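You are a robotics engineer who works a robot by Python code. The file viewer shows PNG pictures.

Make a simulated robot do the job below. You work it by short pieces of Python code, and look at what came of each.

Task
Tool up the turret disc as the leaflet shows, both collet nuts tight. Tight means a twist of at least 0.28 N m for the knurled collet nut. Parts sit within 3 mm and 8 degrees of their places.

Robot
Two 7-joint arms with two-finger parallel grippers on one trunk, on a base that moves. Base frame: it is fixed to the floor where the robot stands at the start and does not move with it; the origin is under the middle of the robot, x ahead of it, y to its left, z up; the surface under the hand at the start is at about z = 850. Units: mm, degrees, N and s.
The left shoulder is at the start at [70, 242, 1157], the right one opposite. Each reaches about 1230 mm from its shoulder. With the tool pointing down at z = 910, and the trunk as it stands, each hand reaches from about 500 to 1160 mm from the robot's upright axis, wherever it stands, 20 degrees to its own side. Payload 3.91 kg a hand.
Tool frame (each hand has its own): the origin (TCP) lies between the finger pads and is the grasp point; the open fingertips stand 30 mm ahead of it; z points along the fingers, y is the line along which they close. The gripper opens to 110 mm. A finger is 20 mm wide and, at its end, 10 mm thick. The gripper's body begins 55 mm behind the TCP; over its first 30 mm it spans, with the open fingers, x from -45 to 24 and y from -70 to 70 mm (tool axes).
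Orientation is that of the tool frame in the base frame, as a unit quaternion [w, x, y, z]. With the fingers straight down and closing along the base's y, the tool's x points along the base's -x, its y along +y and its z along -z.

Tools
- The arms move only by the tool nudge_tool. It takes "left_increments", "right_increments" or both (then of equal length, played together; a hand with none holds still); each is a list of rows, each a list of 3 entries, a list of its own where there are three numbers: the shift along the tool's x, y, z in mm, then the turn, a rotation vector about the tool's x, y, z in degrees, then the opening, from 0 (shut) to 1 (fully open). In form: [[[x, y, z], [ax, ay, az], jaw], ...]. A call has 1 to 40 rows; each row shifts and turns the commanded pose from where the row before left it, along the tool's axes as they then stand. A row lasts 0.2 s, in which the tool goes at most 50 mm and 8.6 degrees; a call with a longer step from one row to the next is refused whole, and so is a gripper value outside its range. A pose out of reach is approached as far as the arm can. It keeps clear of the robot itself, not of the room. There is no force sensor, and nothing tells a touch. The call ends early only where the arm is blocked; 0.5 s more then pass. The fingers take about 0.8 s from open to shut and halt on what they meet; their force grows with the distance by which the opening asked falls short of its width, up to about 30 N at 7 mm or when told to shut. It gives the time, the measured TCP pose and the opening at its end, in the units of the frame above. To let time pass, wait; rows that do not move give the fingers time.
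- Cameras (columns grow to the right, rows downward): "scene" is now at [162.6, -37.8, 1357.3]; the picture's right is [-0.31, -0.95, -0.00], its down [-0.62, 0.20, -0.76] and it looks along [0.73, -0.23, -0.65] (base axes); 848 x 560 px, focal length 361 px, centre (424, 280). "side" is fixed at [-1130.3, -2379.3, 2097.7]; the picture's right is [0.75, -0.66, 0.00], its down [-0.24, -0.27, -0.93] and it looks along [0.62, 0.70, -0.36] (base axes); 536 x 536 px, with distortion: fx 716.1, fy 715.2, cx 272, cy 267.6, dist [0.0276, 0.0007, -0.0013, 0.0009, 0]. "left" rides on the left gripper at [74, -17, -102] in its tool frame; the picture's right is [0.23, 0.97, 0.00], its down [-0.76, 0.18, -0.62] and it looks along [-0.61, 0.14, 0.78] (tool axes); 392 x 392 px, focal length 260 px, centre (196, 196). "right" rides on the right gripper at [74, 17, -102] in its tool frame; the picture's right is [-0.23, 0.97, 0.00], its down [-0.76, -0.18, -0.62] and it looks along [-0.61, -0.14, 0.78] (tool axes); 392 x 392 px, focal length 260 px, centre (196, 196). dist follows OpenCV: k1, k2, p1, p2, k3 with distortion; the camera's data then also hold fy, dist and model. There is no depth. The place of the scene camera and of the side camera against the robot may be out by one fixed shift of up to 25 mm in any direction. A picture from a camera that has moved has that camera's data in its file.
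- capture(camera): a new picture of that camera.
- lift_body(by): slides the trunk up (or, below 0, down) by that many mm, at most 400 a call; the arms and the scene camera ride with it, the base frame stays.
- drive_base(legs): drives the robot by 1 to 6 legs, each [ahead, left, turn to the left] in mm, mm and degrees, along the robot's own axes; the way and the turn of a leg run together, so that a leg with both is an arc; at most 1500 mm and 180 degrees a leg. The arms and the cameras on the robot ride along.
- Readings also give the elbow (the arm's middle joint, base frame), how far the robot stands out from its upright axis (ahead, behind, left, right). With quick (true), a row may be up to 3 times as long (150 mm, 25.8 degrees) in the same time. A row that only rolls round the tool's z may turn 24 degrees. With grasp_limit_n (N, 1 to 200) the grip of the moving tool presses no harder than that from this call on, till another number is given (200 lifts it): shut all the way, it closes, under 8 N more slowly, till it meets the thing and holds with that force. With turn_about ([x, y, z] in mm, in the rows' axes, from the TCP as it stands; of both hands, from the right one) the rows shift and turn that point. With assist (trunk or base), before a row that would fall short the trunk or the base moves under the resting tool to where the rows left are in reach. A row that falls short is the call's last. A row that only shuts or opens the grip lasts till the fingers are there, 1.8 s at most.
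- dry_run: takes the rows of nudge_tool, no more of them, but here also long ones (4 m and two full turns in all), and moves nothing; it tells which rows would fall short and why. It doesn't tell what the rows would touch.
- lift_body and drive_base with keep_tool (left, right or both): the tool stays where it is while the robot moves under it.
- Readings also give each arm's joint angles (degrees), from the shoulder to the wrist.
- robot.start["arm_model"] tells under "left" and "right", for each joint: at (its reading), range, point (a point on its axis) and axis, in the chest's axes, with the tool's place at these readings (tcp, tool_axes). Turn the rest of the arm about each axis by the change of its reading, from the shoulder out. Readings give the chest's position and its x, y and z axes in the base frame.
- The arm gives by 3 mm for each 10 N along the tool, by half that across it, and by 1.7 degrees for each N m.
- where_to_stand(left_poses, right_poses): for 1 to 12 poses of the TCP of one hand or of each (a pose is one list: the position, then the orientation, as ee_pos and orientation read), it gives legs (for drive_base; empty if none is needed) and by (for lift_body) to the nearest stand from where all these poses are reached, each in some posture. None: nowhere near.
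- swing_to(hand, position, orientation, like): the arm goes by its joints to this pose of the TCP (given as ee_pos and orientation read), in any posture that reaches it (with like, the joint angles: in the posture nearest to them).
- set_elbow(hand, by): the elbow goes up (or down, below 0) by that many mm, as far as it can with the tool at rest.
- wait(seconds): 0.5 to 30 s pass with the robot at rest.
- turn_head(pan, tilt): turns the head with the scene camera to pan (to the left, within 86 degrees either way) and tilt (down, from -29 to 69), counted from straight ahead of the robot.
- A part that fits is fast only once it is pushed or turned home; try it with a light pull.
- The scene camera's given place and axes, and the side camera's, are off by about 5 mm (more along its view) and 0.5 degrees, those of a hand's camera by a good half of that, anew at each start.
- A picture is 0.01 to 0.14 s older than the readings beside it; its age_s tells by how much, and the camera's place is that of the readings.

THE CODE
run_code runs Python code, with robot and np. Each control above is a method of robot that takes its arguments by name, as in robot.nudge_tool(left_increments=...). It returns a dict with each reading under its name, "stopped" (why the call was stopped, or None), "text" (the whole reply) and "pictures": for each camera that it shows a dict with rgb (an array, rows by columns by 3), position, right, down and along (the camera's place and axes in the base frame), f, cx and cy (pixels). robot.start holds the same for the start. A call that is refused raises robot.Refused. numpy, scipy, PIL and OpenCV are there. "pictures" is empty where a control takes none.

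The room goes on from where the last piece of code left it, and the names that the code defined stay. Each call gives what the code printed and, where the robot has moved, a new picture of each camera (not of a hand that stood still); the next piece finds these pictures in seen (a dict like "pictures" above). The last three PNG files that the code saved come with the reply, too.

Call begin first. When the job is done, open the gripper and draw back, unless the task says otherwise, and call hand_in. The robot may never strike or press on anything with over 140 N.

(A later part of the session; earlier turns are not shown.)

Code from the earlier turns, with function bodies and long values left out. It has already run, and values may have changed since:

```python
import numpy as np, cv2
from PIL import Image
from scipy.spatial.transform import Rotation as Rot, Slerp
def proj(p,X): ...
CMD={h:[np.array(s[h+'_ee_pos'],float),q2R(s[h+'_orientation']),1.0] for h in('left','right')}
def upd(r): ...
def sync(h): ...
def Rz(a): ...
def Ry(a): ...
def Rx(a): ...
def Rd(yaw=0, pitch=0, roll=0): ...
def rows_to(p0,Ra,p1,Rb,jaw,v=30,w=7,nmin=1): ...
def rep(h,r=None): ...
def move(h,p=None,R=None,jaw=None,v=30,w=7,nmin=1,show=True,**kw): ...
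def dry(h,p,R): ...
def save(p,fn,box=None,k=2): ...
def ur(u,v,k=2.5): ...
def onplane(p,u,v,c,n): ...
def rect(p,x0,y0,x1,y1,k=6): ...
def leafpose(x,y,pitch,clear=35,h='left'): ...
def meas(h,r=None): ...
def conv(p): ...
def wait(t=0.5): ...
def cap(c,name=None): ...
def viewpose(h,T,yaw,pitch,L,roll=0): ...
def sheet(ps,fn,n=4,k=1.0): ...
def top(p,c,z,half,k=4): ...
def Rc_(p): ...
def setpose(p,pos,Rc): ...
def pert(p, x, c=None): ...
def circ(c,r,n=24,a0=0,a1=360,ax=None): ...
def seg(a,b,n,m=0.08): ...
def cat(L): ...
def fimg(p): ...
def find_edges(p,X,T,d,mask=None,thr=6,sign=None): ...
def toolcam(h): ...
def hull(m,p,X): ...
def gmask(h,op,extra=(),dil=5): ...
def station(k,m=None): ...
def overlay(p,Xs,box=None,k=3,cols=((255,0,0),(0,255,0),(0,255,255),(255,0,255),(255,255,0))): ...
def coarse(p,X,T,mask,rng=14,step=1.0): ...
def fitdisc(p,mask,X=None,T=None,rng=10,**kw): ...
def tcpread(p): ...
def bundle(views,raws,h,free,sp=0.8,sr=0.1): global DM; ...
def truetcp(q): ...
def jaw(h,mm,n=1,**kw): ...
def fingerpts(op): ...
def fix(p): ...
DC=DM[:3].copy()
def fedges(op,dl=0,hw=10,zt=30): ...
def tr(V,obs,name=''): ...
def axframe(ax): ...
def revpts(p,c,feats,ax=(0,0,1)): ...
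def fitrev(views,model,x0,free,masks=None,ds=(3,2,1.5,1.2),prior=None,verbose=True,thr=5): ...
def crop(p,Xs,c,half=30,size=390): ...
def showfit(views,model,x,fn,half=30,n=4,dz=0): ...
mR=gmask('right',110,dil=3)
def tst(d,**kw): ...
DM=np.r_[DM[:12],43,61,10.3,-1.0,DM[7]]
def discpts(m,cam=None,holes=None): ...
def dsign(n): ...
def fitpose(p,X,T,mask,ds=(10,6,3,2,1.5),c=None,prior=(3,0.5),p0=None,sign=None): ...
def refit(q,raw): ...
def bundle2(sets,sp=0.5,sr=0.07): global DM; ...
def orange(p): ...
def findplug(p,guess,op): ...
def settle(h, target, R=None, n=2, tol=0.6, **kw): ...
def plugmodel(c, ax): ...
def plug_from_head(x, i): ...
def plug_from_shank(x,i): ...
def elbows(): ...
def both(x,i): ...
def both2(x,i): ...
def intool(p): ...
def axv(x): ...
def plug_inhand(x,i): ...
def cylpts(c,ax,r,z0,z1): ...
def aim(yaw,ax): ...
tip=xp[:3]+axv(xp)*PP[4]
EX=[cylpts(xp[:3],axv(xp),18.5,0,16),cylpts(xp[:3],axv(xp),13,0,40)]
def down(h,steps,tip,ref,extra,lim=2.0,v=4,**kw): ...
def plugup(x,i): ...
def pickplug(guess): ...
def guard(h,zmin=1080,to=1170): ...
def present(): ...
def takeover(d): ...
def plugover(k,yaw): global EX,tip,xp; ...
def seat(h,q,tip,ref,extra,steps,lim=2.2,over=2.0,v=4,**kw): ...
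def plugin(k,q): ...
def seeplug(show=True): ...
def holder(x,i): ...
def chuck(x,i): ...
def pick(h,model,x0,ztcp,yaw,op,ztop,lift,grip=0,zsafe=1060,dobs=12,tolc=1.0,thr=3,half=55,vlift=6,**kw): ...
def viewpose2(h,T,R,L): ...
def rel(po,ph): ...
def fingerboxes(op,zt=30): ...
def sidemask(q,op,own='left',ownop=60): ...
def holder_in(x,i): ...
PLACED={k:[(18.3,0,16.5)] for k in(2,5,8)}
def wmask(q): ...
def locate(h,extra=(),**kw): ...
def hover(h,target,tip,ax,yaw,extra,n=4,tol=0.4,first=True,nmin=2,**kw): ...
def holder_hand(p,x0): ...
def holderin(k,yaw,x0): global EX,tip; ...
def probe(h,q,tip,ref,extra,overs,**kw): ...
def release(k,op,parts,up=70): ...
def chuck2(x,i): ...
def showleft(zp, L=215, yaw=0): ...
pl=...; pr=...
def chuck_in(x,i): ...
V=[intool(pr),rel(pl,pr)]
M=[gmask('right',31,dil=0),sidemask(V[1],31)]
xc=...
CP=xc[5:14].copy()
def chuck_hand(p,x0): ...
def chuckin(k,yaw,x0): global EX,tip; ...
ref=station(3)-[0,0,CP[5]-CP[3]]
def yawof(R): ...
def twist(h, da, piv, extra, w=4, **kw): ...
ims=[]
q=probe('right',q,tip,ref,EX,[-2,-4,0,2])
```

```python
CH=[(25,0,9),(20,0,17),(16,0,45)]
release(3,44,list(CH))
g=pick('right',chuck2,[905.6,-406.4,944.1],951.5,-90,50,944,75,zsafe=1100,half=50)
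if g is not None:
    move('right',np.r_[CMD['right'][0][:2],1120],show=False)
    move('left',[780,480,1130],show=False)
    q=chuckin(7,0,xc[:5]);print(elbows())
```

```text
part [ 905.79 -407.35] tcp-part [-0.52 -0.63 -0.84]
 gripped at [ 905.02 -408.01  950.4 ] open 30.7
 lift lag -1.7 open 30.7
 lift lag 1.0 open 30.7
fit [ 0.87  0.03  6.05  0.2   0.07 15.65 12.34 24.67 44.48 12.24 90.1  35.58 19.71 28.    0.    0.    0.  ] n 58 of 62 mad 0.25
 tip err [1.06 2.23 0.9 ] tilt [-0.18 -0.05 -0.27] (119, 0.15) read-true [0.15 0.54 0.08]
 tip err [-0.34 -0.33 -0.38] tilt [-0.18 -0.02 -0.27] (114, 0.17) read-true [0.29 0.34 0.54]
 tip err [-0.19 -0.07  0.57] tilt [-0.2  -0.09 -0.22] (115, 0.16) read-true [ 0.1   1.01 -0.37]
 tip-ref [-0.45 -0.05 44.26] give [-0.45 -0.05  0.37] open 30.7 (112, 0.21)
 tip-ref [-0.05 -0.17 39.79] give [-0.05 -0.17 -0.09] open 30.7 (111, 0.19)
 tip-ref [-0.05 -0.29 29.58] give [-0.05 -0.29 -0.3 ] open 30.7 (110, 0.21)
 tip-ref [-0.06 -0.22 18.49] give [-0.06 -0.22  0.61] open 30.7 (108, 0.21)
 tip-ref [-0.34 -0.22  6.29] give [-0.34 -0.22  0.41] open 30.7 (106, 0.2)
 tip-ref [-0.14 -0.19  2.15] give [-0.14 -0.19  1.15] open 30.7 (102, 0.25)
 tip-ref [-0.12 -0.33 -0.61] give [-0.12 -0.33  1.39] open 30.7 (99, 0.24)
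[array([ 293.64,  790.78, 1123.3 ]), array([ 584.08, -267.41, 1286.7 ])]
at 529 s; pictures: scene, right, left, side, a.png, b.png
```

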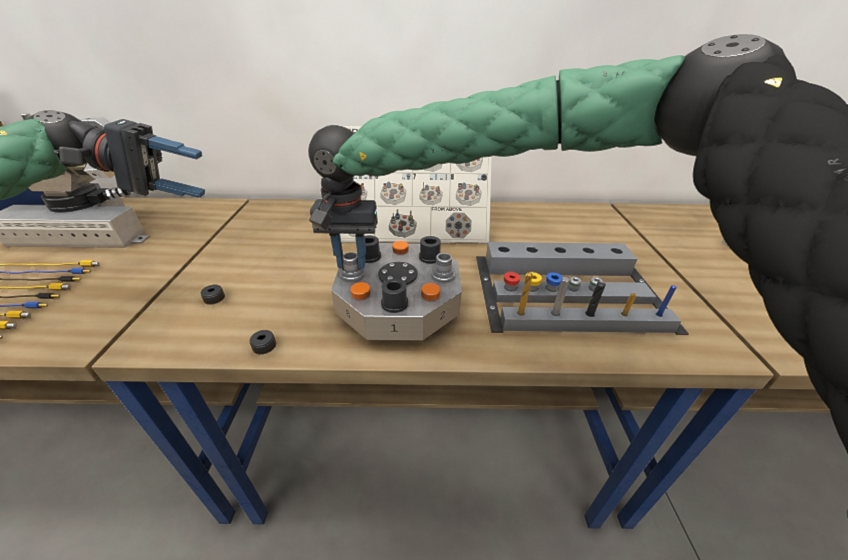

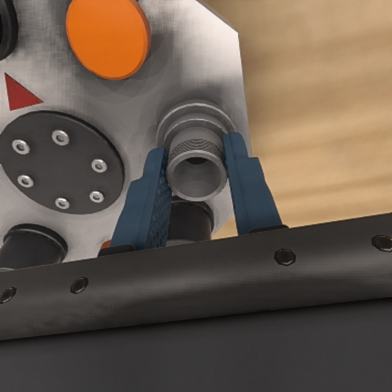

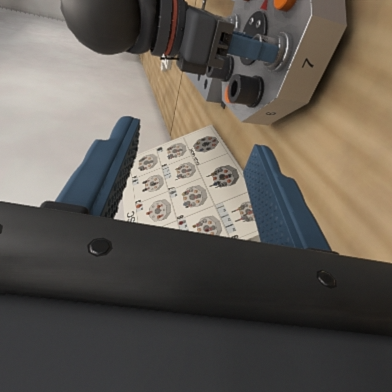

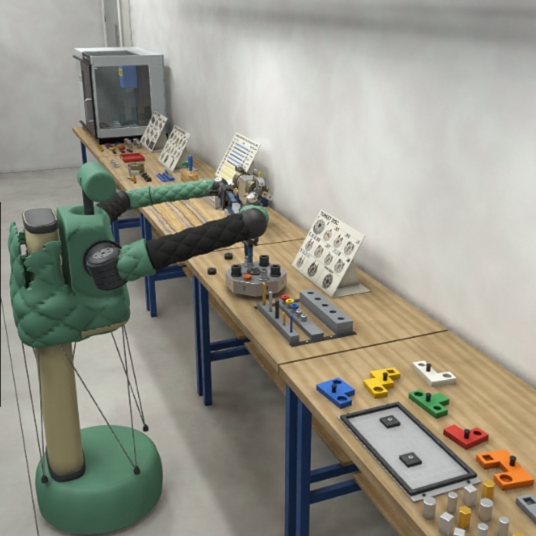

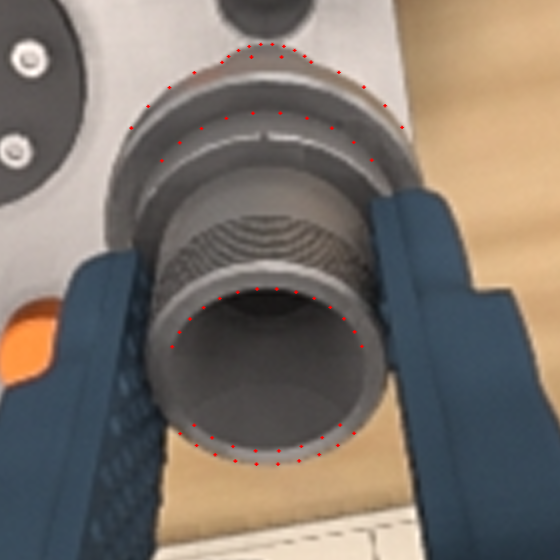

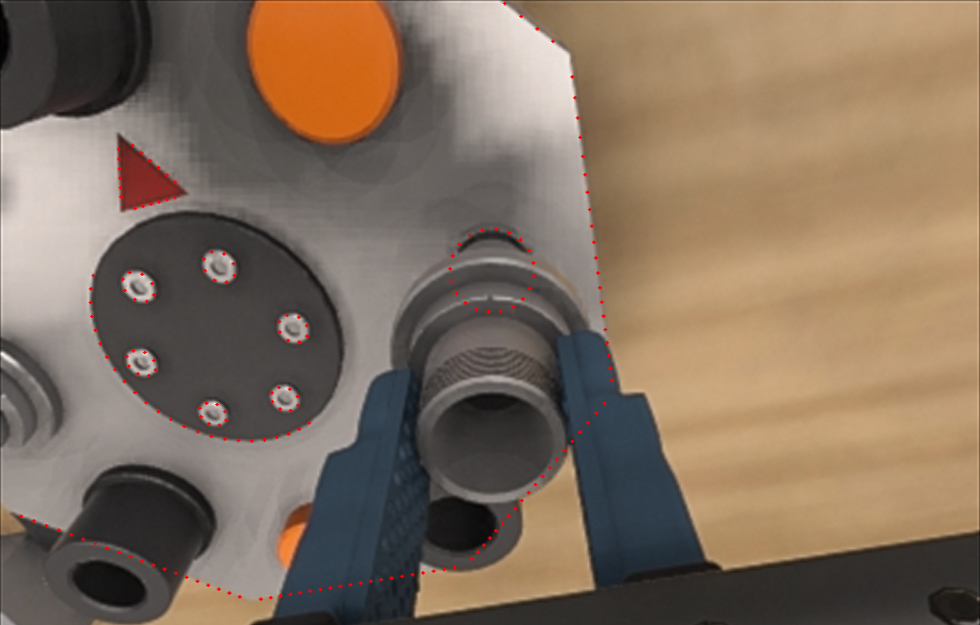

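```python
q=probe('right',q,tip,station(7)-[0,0,CP[5]-CP[3]],EX,[5,1])
release(7,44,list(CH))
move('right',[745,109,1120],Rd(0),jaw=1,show=False)
SV=[]
for yaw,pt,L in [(0,0,300),(0,22,290),(-90,0,290),(-180,0,290),(-135,15,280)]:
    p,R=viewpose('right',DC,yaw,pt,L);move('right',p,R,show=False);wait(0.5);SV.append(locate('right'))
print([v['fit'] for v in SV])
move('right',[790,-60,1090],Rd(-90),show=False)
MV=[]
for p_,yaw,pt in [([791,-135,1050],-90,0),([791,-200,1020],-90,0),([791,-290,1000],-90,0),([800,-290,1010],0,0),([800,-180,1030],0,0),([790,-200,1040],0,20),([780,-290,1030],0,20)]:
    move('right',p_,Rd(yaw,pt),show=False);wait(0.5);MV.append(fix(cap('right')))
move('right',[791,-200,1080],Rd(-90),show=False)
sheet(SV,'a.png',3,1.3);sheet(MV,'b.png',3,1.3)
```

```text
over 5 tip-ref [-0.12 -0.23 -0.57] open 30.7
 over 1 tip-ref [-0.24 -0.34 -0.65] open 30.7
[(150, 0.13), (126, 0.21), (156, 0.19), (145, 0.13), (149, 0.17)]
at 566 s; pictures: scene, right, side, a.png, b.png
```

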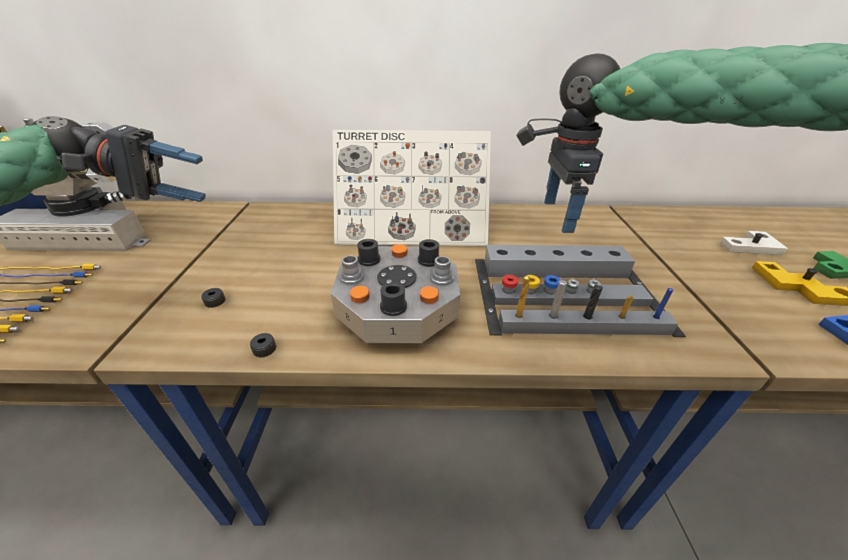

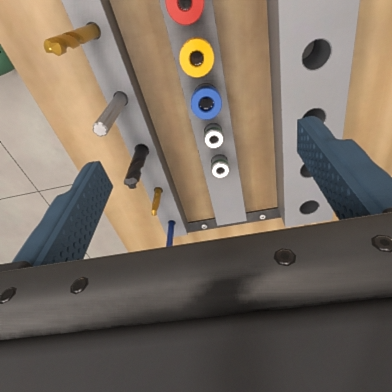

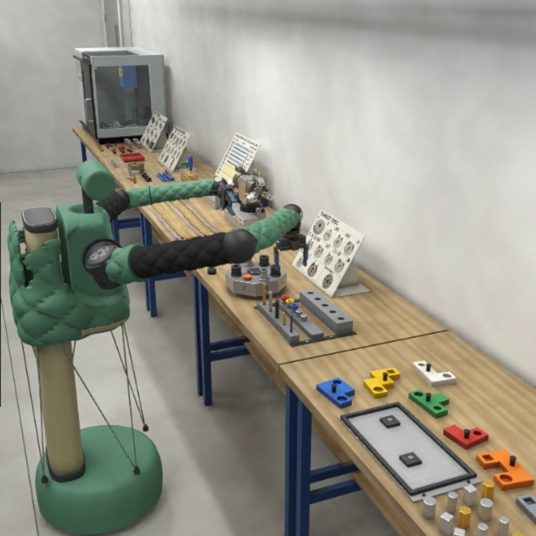

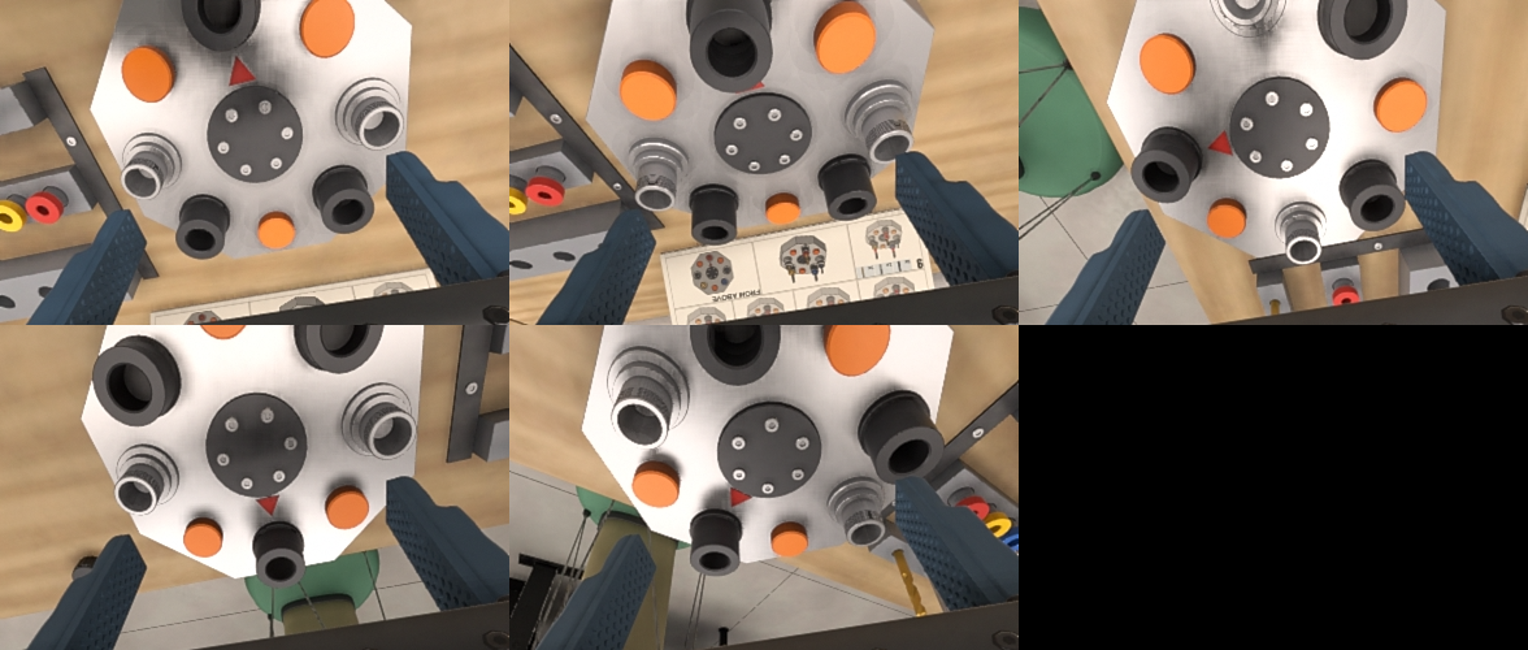

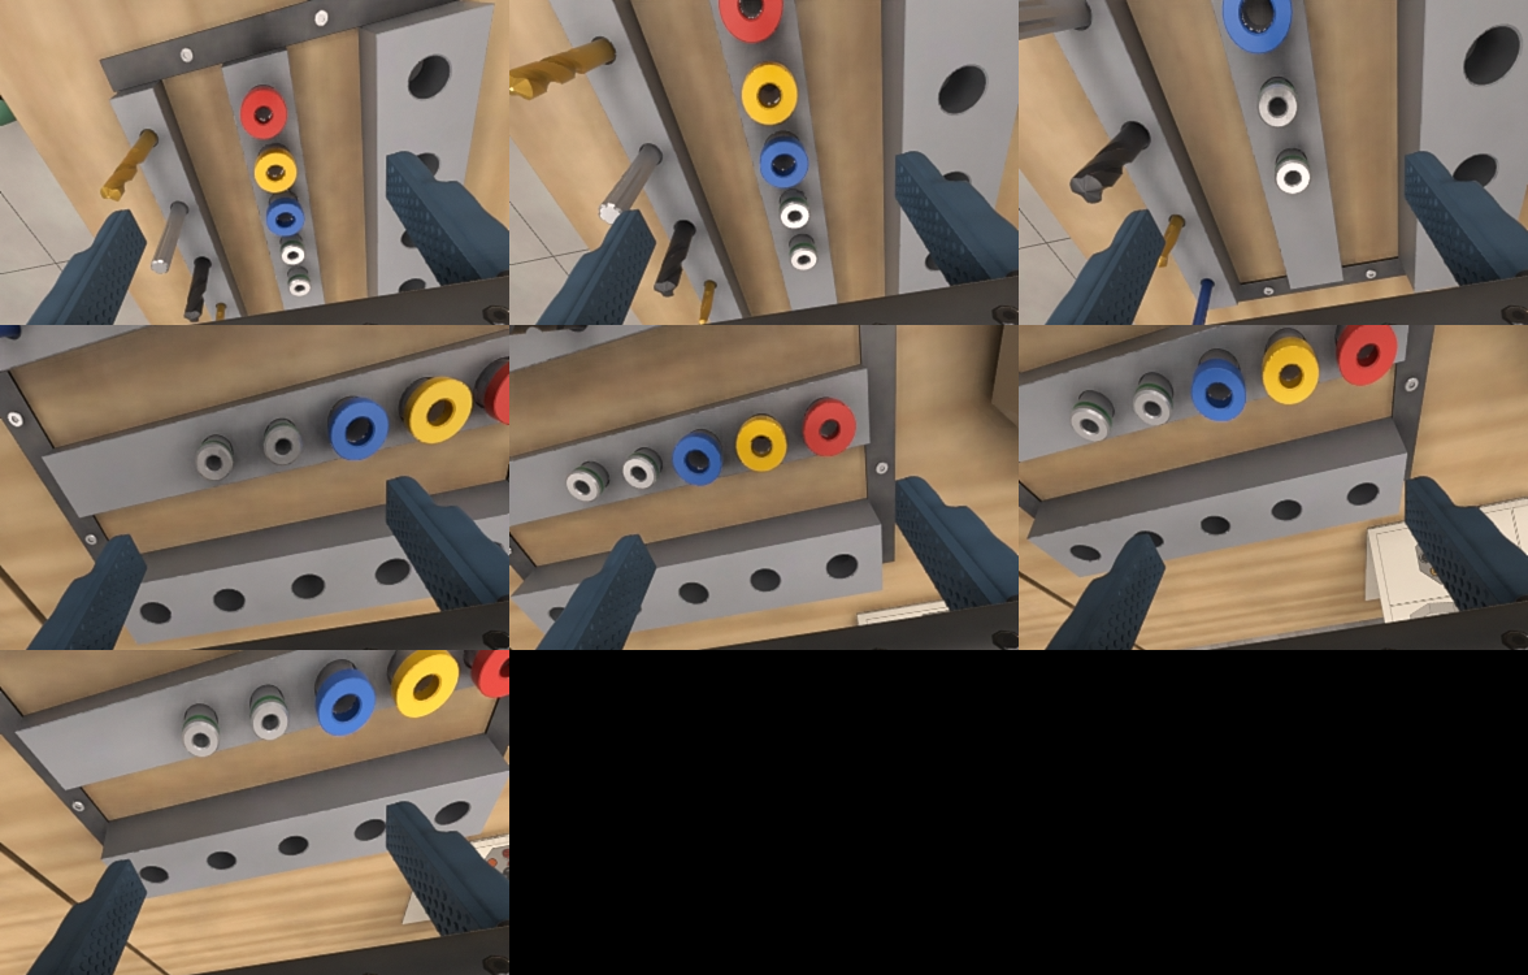

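```python
def m_plug(x,i): return x[:3],[('ring',16.4,0,0,360,24)],(0,0,1)
def m_hold(x,i): return x[:3],[('ring',21.7,-0.5,110,250,14),('ring',12.4,-0.8,120,240,10),('ring',13.2,0,-60,60,10)],(0,0,1)
def m_chuck(x,i): return x[:3],[('ring',12.34,0,0,360,24)],(0,0,1)
TOP={}
def survey(views,ks):
    for k,md,hh in ks:
        x=fitrev(views,md,station(k)+[0,0,hh],[0,1,2],[gmask(v['cam'],v['open'],dil=2) for v in views],thr=3,ds=(2.5,1.5,1.2),verbose=False);TOP[k]=x;print(k,x-station(k))
survey(SV,[(k,m_plug,16.3) for k in(2,5,8)]+[(k,m_hold,42) for k in(1,4,6)]+[(k,m_chuck,44.5) for k in(3,7)])
def sleeve(x,i):
    cx,cy,zt,R,rb,t=x
    return [cx,cy,zt],[('ring',R,-0.7,100,260,16),('ring',rb,0,-70,70,10),('ring',rb,0,110,250,10),('ring',R,-t+0.5,-70,70,14)],(0,0,1)
XS={}
for n,y,rb,idx in [('red',-132.5,6.5,(0,4,5)),('yel',-178.6,7.5,(0,1,3,4,5,6)),('blu',-224.8,8.5,(0,1,3,4,5,6))]:
    V=[MV[i] for i in idx];XS[n]=fitrev(V,sleeve,[790.6,y,900,16.5,rb,11],range(6),[mR]*len(V),thr=3,ds=(4,3,2,1.5))
showfit(V[1:5],sleeve,XS['blu'],'a.png',36)
def collet(x,i):
    cx,cy,zt,R,rb=x
    return [cx,cy,zt],[('ring',R,-0.7,100,260,16),('ring',rb,0,-70,70,10),('ring',rb,0,110,250,10)],(0,0,1)
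for n,y in [('c1',-271),('c2',-317.2)]:
    V=[MV[i] for i in (2,3,5,6,1,4)];XS[n]=fitrev(V,collet,[790.4,y,893.5,11,4.7],range(5),[mR]*len(V),thr=3,ds=(3,2,1.5))
    showfit(V[:4],collet,XS[n],n+'.png',28)
```

```text
2 [ 0.74  0.31 15.7 ]
5 [-1.16  0.09 16.01]
8 [ 0.36  0.03 15.89]
1 [-0.16 -0.03 41.67]
4 [ 0.15 -0.24 41.5 ]
6 [ 0.23 -0.   41.55]
3 [ 0.21  0.12 43.55]
7 [-0.06 -0.26 43.64]
fit [ 790.82 -133.4   901.26   17.15    6.35   -0.77] n 142 of 150 mad 0.42
fit [ 791.01 -179.49  900.99   17.12    7.18   10.15] n 284 of 300 mad 0.47
fit [ 790.92 -225.39  901.     17.16    8.29   10.07] n 291 of 300 mad 0.41
fit [ 790.9  -271.37  895.27   11.33    5.28] n 216 of 216 mad 0.42
fit [ 790.84 -317.35  895.31   11.39    5.27] n 216 of 216 mad 0.44
at 566 s; pictures: a.png, c1.png, c2.png
```

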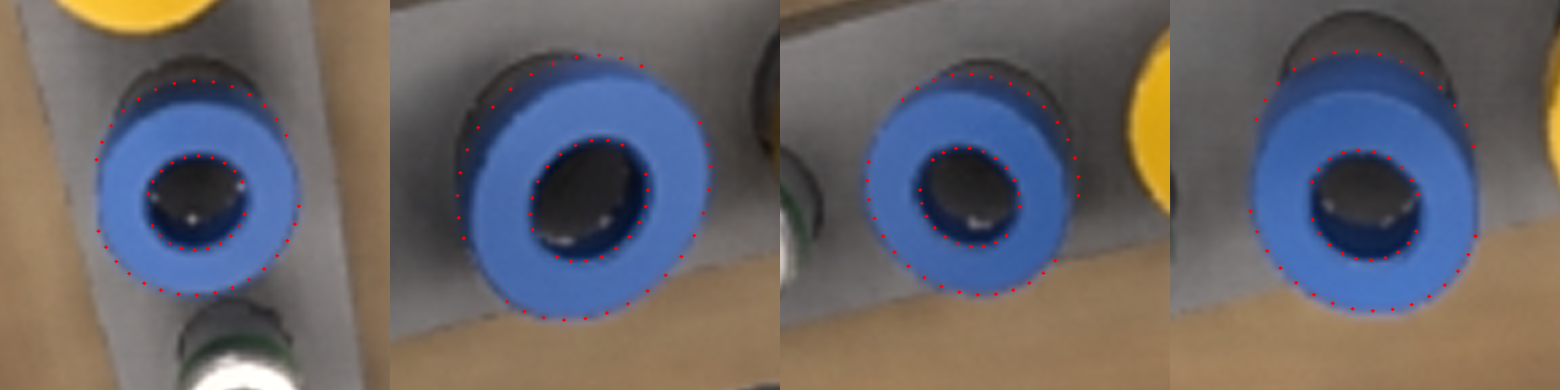

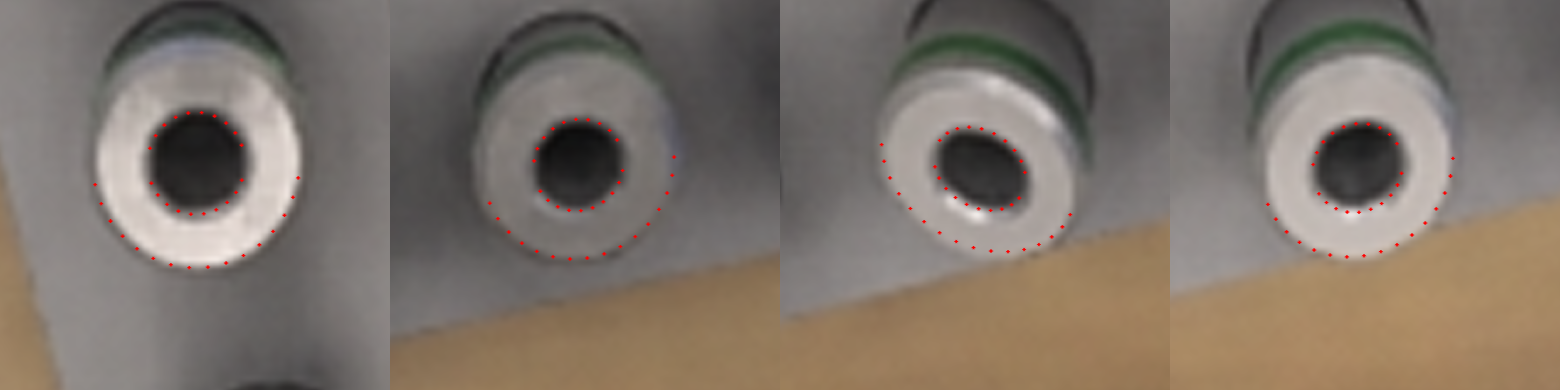

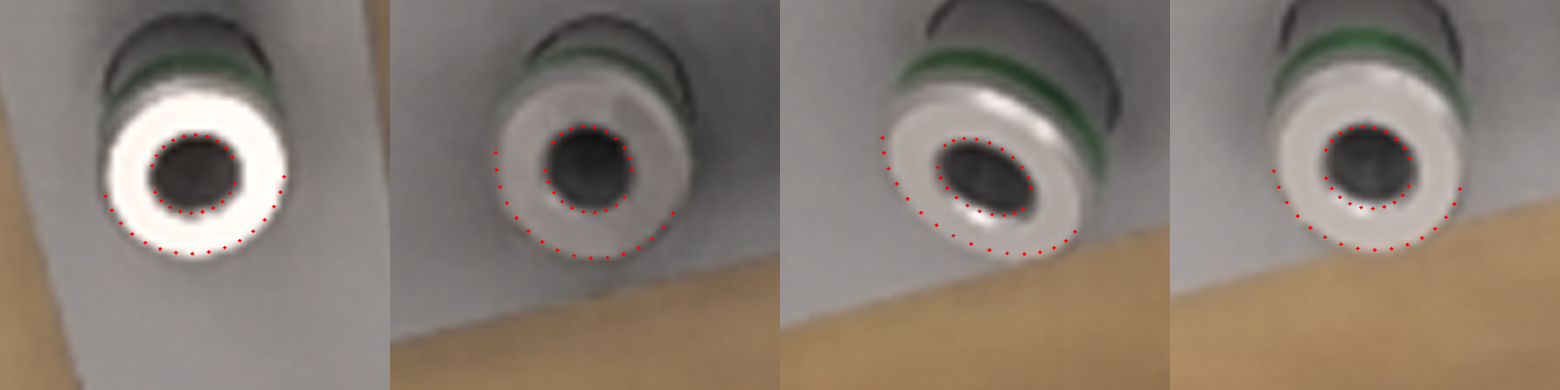

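```python
SL={'red':[790.9,-133.4,901,17.15,6.2,10.1],'yel':[790.9,-179.4,901,17.15,7.2,10.1],'blu':[790.9,-225.4,901,17.15,8.3,10.1]}
g=pick('right',sleeve,SL['red'],922,-90,52,901,60,zsafe=1080,half=45,tolc=0.8)
if g is not None:
    move('left',[780,380,1130],show=False)
    pl,pr=showleft(42)
    sheet([overlay(pr,[],(135,90,265,220),6),overlay(pl,[],(125,30,255,160),6)],'b.png',2)
```

```text
part [ 790.19 -133.87] tcp-part [0.83 0.53 1.15]
 part [ 790.29 -133.5 ] tcp-part [ 0.66 -1.23 -0.76]
 part [ 790.63 -133.83] tcp-part [-0.05  0.24  0.79]
 gripped at [ 791.08 -133.1   922.33] open 33.3
 lift lag 0.6 open 33.3
 lift lag 0.2 open 33.3
at 587 s; pictures: scene, right, left, side, a.png, b.png
```

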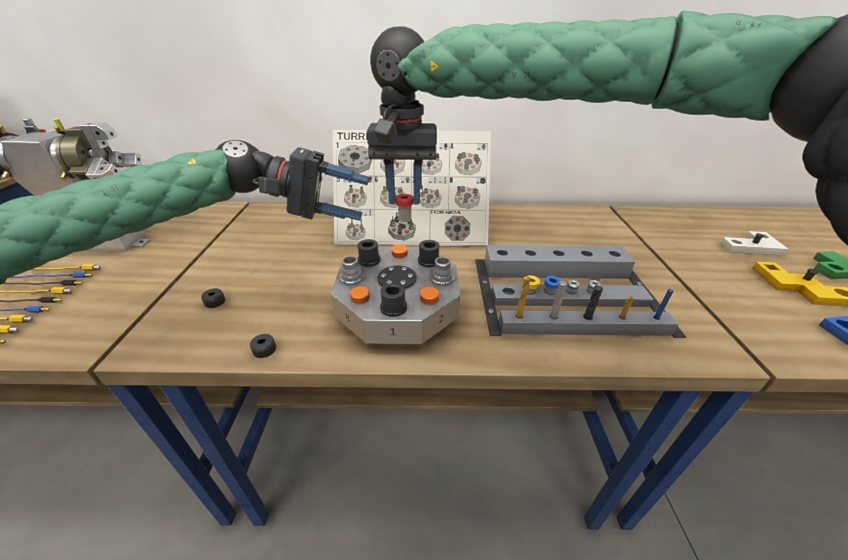

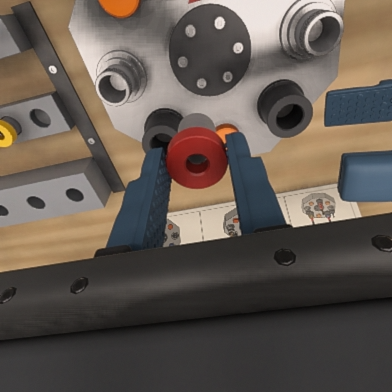

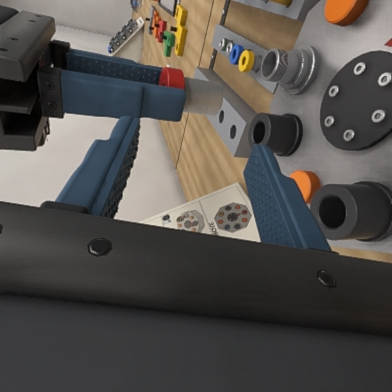

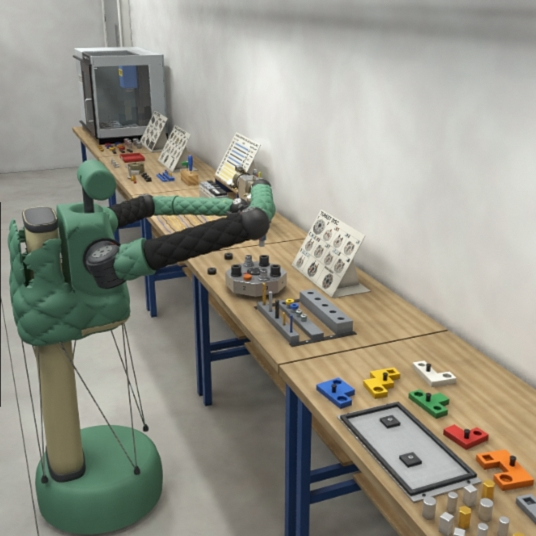

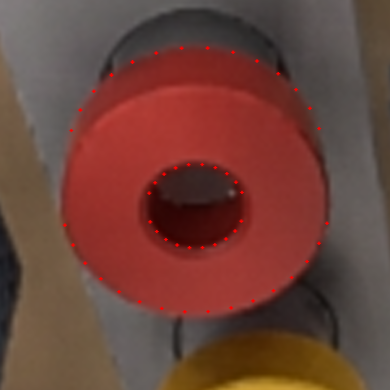

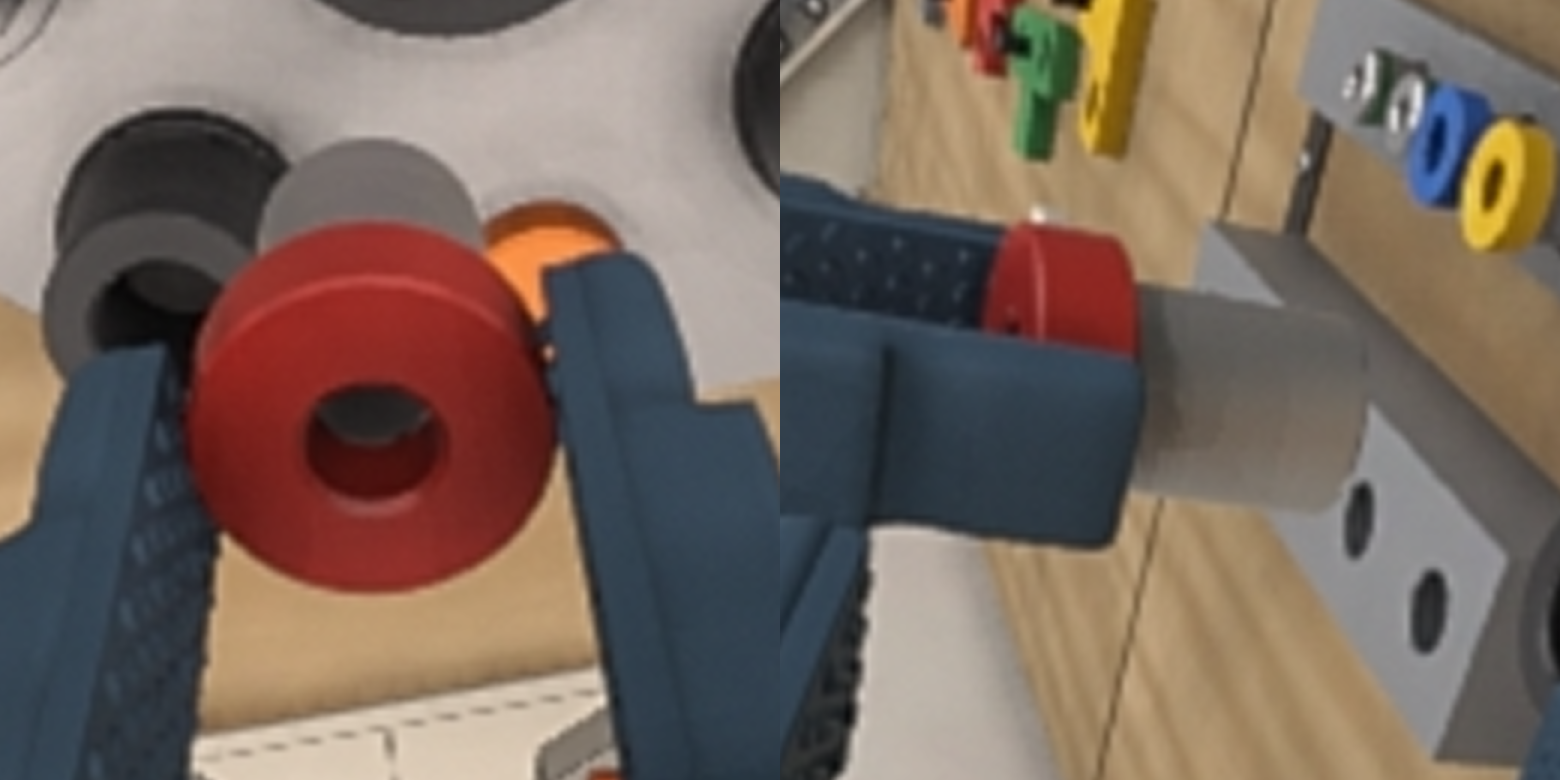

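```python
def sleeve_in(x,i):
    R,rb,t,rs,L=x[5:10];c=x[:3]+(x[10:13] if i==1 else 0)
    if i==0: ft=[('ring',R-0.2,0.4,125,235,12),('ring',rb,0.8,120,240,8),('ring',R,t-0.5,-60,60,12),('ring',rs,L-1,-70,70,14)]
    else: ft=[('sil',R,1,R,t-1,4),('ring',R,t-0.5,-80,80,12),('sil',rs,t+6,rs,L-2,10),('ring',rs-0.2,L-0.8,-60,60,8),('ring',R-0.3,0.2,110,250,10)]
    return c,ft,axv(x)
V=[intool(pr),rel(pl,pr)];M=[gmask('right',33.3,dil=0),sidemask(V[1],33.3)]
xs=fitrev(V,sleeve_in,[0.2,0,21,0,0,17.15,5.8,10.5,12,41,0,0,0],range(13),M,prior=[1,.3,1,1,.3,1,1,2,1,3,.5,.5,.5],ds=(5,3,2,1.5,1.2),thr=3)
ims=[overlay(v,[revpts(v,*sleeve_in(xs,i))[0]],b,6) for i,(v,b) in enumerate(zip(V,[(140,95,260,215),(130,35,250,155)]))];sheet(ims,'c.png',2)
```

```text
fit [ 0.38  0.03 19.43  0.32 -0.16 16.68  5.91 12.23 12.17 44.48  0.39 -0.06 -0.19] n 80 of 104 mad 0.13
at 587 s; pictures: c.png
```

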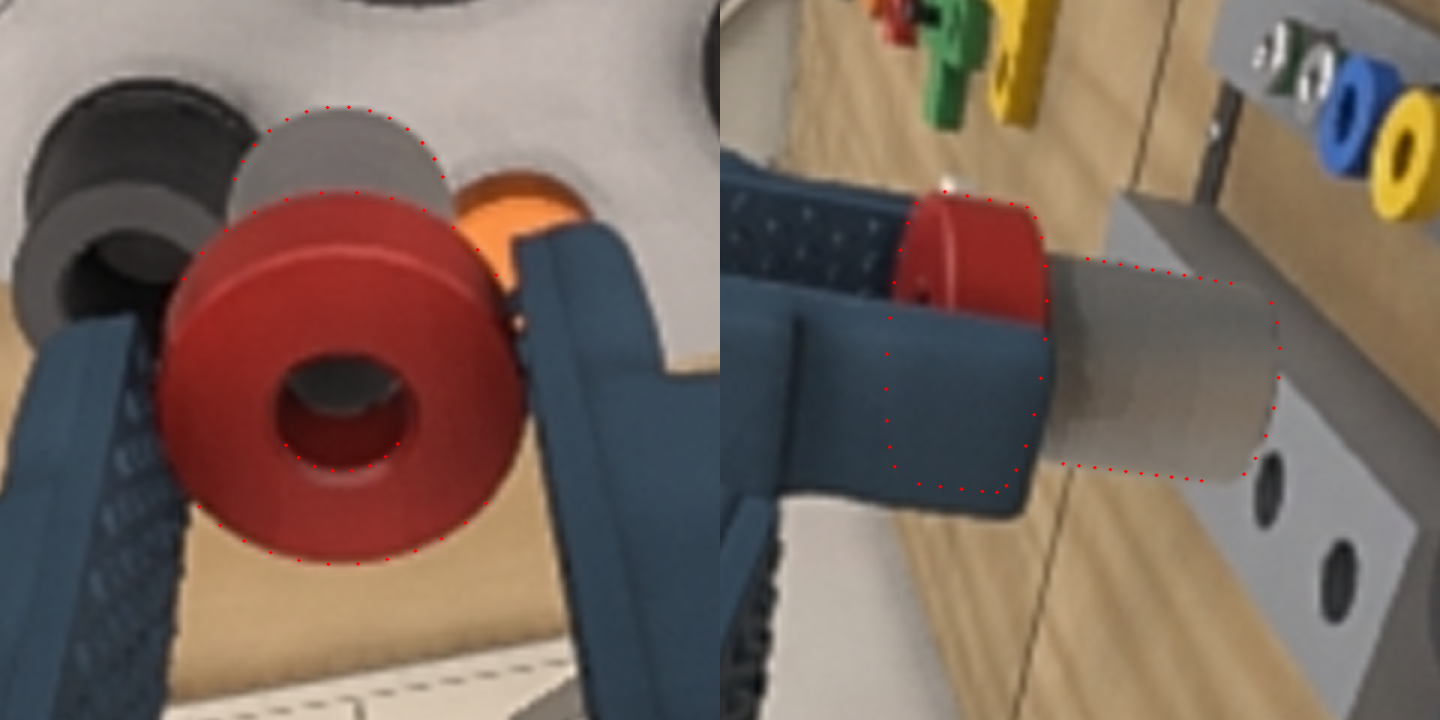

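```python
SP=xs[5:10].copy()
LAND={k:(m_plug,TOP[k]) for k in(2,5,8)};LAND.update({k:(m_hold,TOP[k]) for k in(1,4,6)});LAND.update({k:(m_chuck,TOP[k]) for k in(3,7)})
def partmask(q,k):
    m=np.zeros((392,392),np.uint8)
    for r,z0,z1 in PLACED.get(k,[]):
        X=cylpts(station(k),(0,0,1),r,z0,z1)
        if ((X-q['position'])@q['along']).min()>10 and np.abs(proj(q,X)).max()<5000: hull(m,q,X)
    return cv2.dilate(m,np.ones((7,7),np.uint8))>0
def visible(q,X,m):
    z=(X-q['position'])@q['along'];u=proj(q,X);ok=(z>10)&(u[:,0]>4)&(u[:,0]<388)&(u[:,1]>4)&(u[:,1]<388)
    u=np.clip(np.nan_to_num(u),0,391).astype(int);return ok&~m[u[:,1],u[:,0]]
def locate(h,extra=(),p=None,dil=3,skip=(),more_mask=None):
    p=p or cap(h);q=fix(p);t=q['T'][0];gm=gmask(h,p['open'],extra,dil);PM={k:partmask(q,k) for k in PLACED}
    if more_mask is not None: gm=gm|more_mask(q)
    X,T=discpts(DM,q['position'],[]);v=visible(q,X,np.any([gm]+list(PM.values()),0));L=[(X[v],T[v])]
    dist={k:np.linalg.norm(station(k)[:2]-q['position'][:2]) for k in PM}
    for k,(md,x) in LAND.items():
        if k in skip: continue
        X,T=revpts(q,*md(x,0));v=visible(q,X,np.any([gm]+[PM[j] for j in PM if dist[j]<dist[k]],0));L.append((X[v],T[v]))
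    X,T=cat(L)
    q=fitpose(q,X,T,None,ds=(3,2,1.5),c=t,prior=(0.5,0.06));q['X']=X;q['true']=truetcp(q);return q
def sleeve_hand(p,x0,rb):
    tc=intool(p);P=SP.copy();P[1]=rb
    x=fitrev([tc],sleeve_in,np.r_[x0,P,0,0,0],range(5),[gmask('right',33.3,dil=0)],prior=[1,.3,1,.7,.3],ds=(3,2,1.5,1.2),thr=3)
    Image.fromarray(overlay(tc,[revpts(tc,*sleeve_in(x,0))[0]],(140,95,260,215),4)).save('a.png');return x
def sleevein(k,yaw,x0,rb):
    global tip,EX
    move('right',station(k)+[0,0,170],Rd(yaw),show=False)
    x=sleeve_hand(cap('right'),x0,rb);ax=axv(x);tip=x[:3]+ax*SP[4]
    EX=[cylpts(x[:3],ax,17.2,0,12.5),cylpts(x[:3],ax,12.5,0,45)]
    q=hover('right',TOP[k]+[0,0,3.5],tip,ax,yaw,EX)
    Image.fromarray(overlay(q,[q['X']],(0,0,392,250),2.5)).save('b.png')
    q=seat('right',q,tip,TOP[k]-[0,0,SP[4]-SP[2]],EX,[5,4,8,10],lim=2.6,over=1.5)
    return q
move('left',[780,400,1130],show=False)
q=sleevein(1,-90,xs[:5],SP[1])
```

```text
fit [ 0.38  0.06 19.43  0.31 -0.06 16.68  5.91 12.23 12.17 44.48  0.    0.    0.  ] n 44 of 46 mad 0.11
 tip err [-0.36  0.09  1.88] tilt [ 0.02  0.18 -0.16] (137, 0.21) read-true [ 0.27  0.43 -0.57]
 tip err [-0.07  0.32 -0.3 ] tilt [ 0.05  0.13 -0.19] (132, 0.2) read-true [-0.04  0.12  0.1 ]
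 tip err [ 0.08  0.32 -0.22] tilt [ 0.05  0.14 -0.19] (132, 0.24) read-true [-0.06  0.1   0.12]
 tip-ref [ 0.69 -0.77 30.85] give [ 0.69 -0.77  0.2 ] open 33.3 (133, 0.21)
 tip-ref [-0.02 -0.59 26.76] give [-0.02 -0.59  0.11] open 33.3 (129, 0.22)
 tip-ref [ 0.2  -0.51 18.48] give [ 0.2  -0.51 -0.16] open 33.3 (121, 0.21)
 tip-ref [ 0.02 -0.66  8.73] give [ 0.02 -0.66  0.08] open 33.3 (112, 0.26)
 tip-ref [ 0.39 -0.39  1.06] give [ 0.39 -0.39  0.06] open 33.3 (114, 0.3)
 tip-ref [ 0.48 -0.3   0.08] give [ 0.48 -0.3   1.58] open 33.3 (111, 0.32)
at 600 s; pictures: scene, right, left, side, a.png, b.png
```

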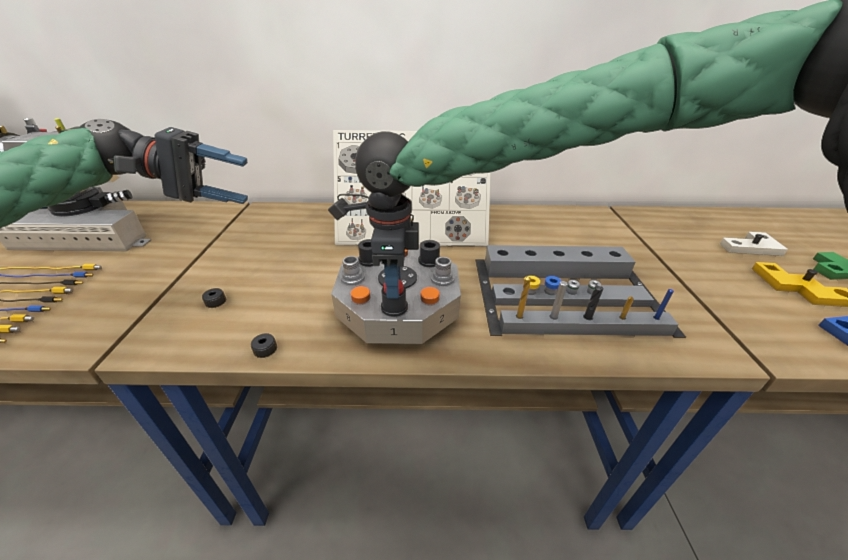

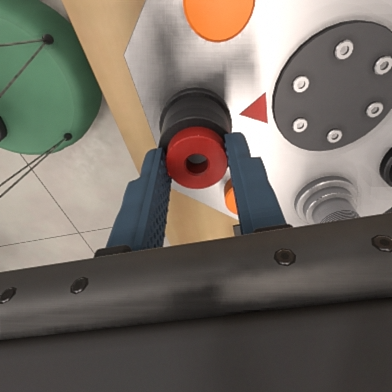

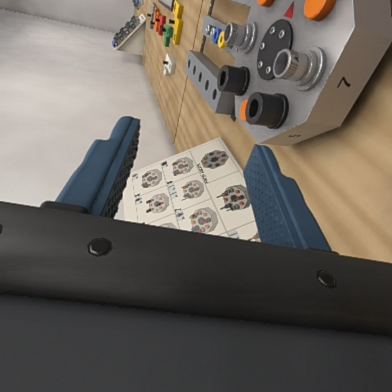

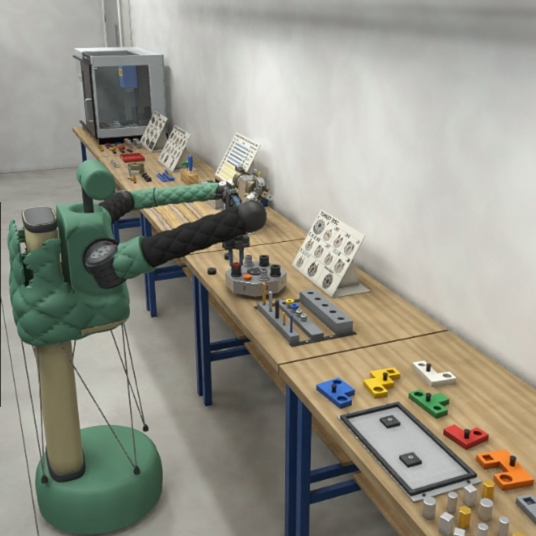

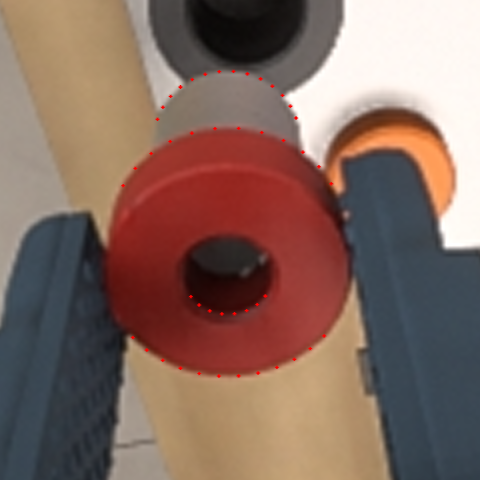

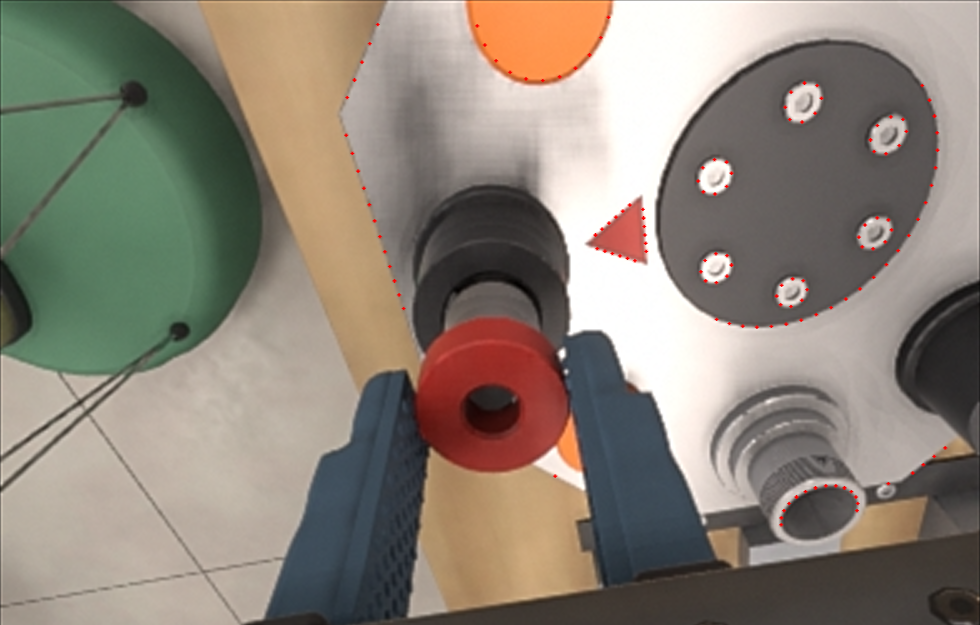

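```python
def m_slv(x,i): return x[:3],[('ring',16.5,-0.4,110,250,14)],(0,0,1)
def sleevedone(k):
    move('right',CMD['right'][0]+[0,0,1],show=False)
    release(k,50,[(17.3,41,54.5)]);LAND[k]=(m_slv,TOP[k]+[0,0,12.2])
sleevedone(1)
def sleeve(x,i):
    cx,cy,zt,R,rb,t=x
    return [cx,cy,zt],[('ring',R-0.2,-0.4,100,260,16),('ring',rb,-0.8,120,240,10),('ring',R,-t+0.5,-70,70,14)],(0,0,1)
SL={'yel':[790.9,-179.4,902.5,16.75,6.9,12.2],'blu':[790.9,-225.4,902.5,16.75,7.9,12.2]}
g=pick('right',sleeve,SL['yel'],922,-90,52,901,60,zsafe=1100,half=45,tolc=0.8)
if g is not None:
    move('right',np.r_[CMD['right'][0][:2],1100],show=False)
    q=sleevein(4,-135,xs[:5],6.9)
```

```text
part [ 790.78 -179.35] tcp-part [ 1.41 -1.28 -0.48]
 part [ 790.87 -178.94] tcp-part [0.48 0.1  0.68]
 gripped at [ 791.44 -178.69  922.28] open 33.6
 lift lag 0.1 open 33.6
 lift lag -0.9 open 33.6
fit [ 0.72  0.18 19.52 -0.8  -0.01 16.68  6.9  12.23 12.17 44.48  0.    0.    0.  ] n 43 of 46 mad 0.15
 tip err [-3.08  0.29  0.34] tilt [ 0.13  0.25 -0.34] (179, 0.32) read-true [-0.05 -1.06 -0.26]
 tip err [0.36 0.58 0.42] tilt [ 0.07  0.33 -0.24] (172, 0.27) read-true [ 0.34 -0.75  0.74]
 tip err [ 0.54 -0.27  0.24] tilt [ 0.13  0.27 -0.27] (171, 0.31) read-true [ 0.59 -0.06  0.15]
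 tip err [ 0.67 -0.28  0.05] tilt [ 0.13  0.29 -0.27] (170, 0.29) read-true [ 0.64 -0.04  0.2 ]
 tip err [-0.11 -0.1  -0.02] tilt [ 0.11  0.28 -0.25] (172, 0.29) read-true [ 0.86 -0.42 -0.02]
 tip-ref [ 0.38 -0.11 32.09] give [ 0.38 -0.11  1.34] open 33.6 (163, 0.31)
 tip-ref [ 0.47 -0.24 27.91] give [ 0.47 -0.24  1.16] open 33.6 (152, 0.26)
 tip-ref [ 0.88 -0.13 19.83] give [ 0.88 -0.13  1.09] open 33.6 (150, 0.3)
 tip-ref [0.84 0.09 8.41] give [ 0.84  0.09 -0.33] open 33.6 (132, 0.3)
 tip-ref [0.26 0.07 0.69] give [ 0.26  0.07 -0.31] open 33.6 (129, 0.29)
 tip-ref [-0.35  0.22  0.24] give [-0.35  0.22  1.74] open 33.6 (127, 0.24)
at 628 s; pictures: scene, right, side, a.png, b.png
```

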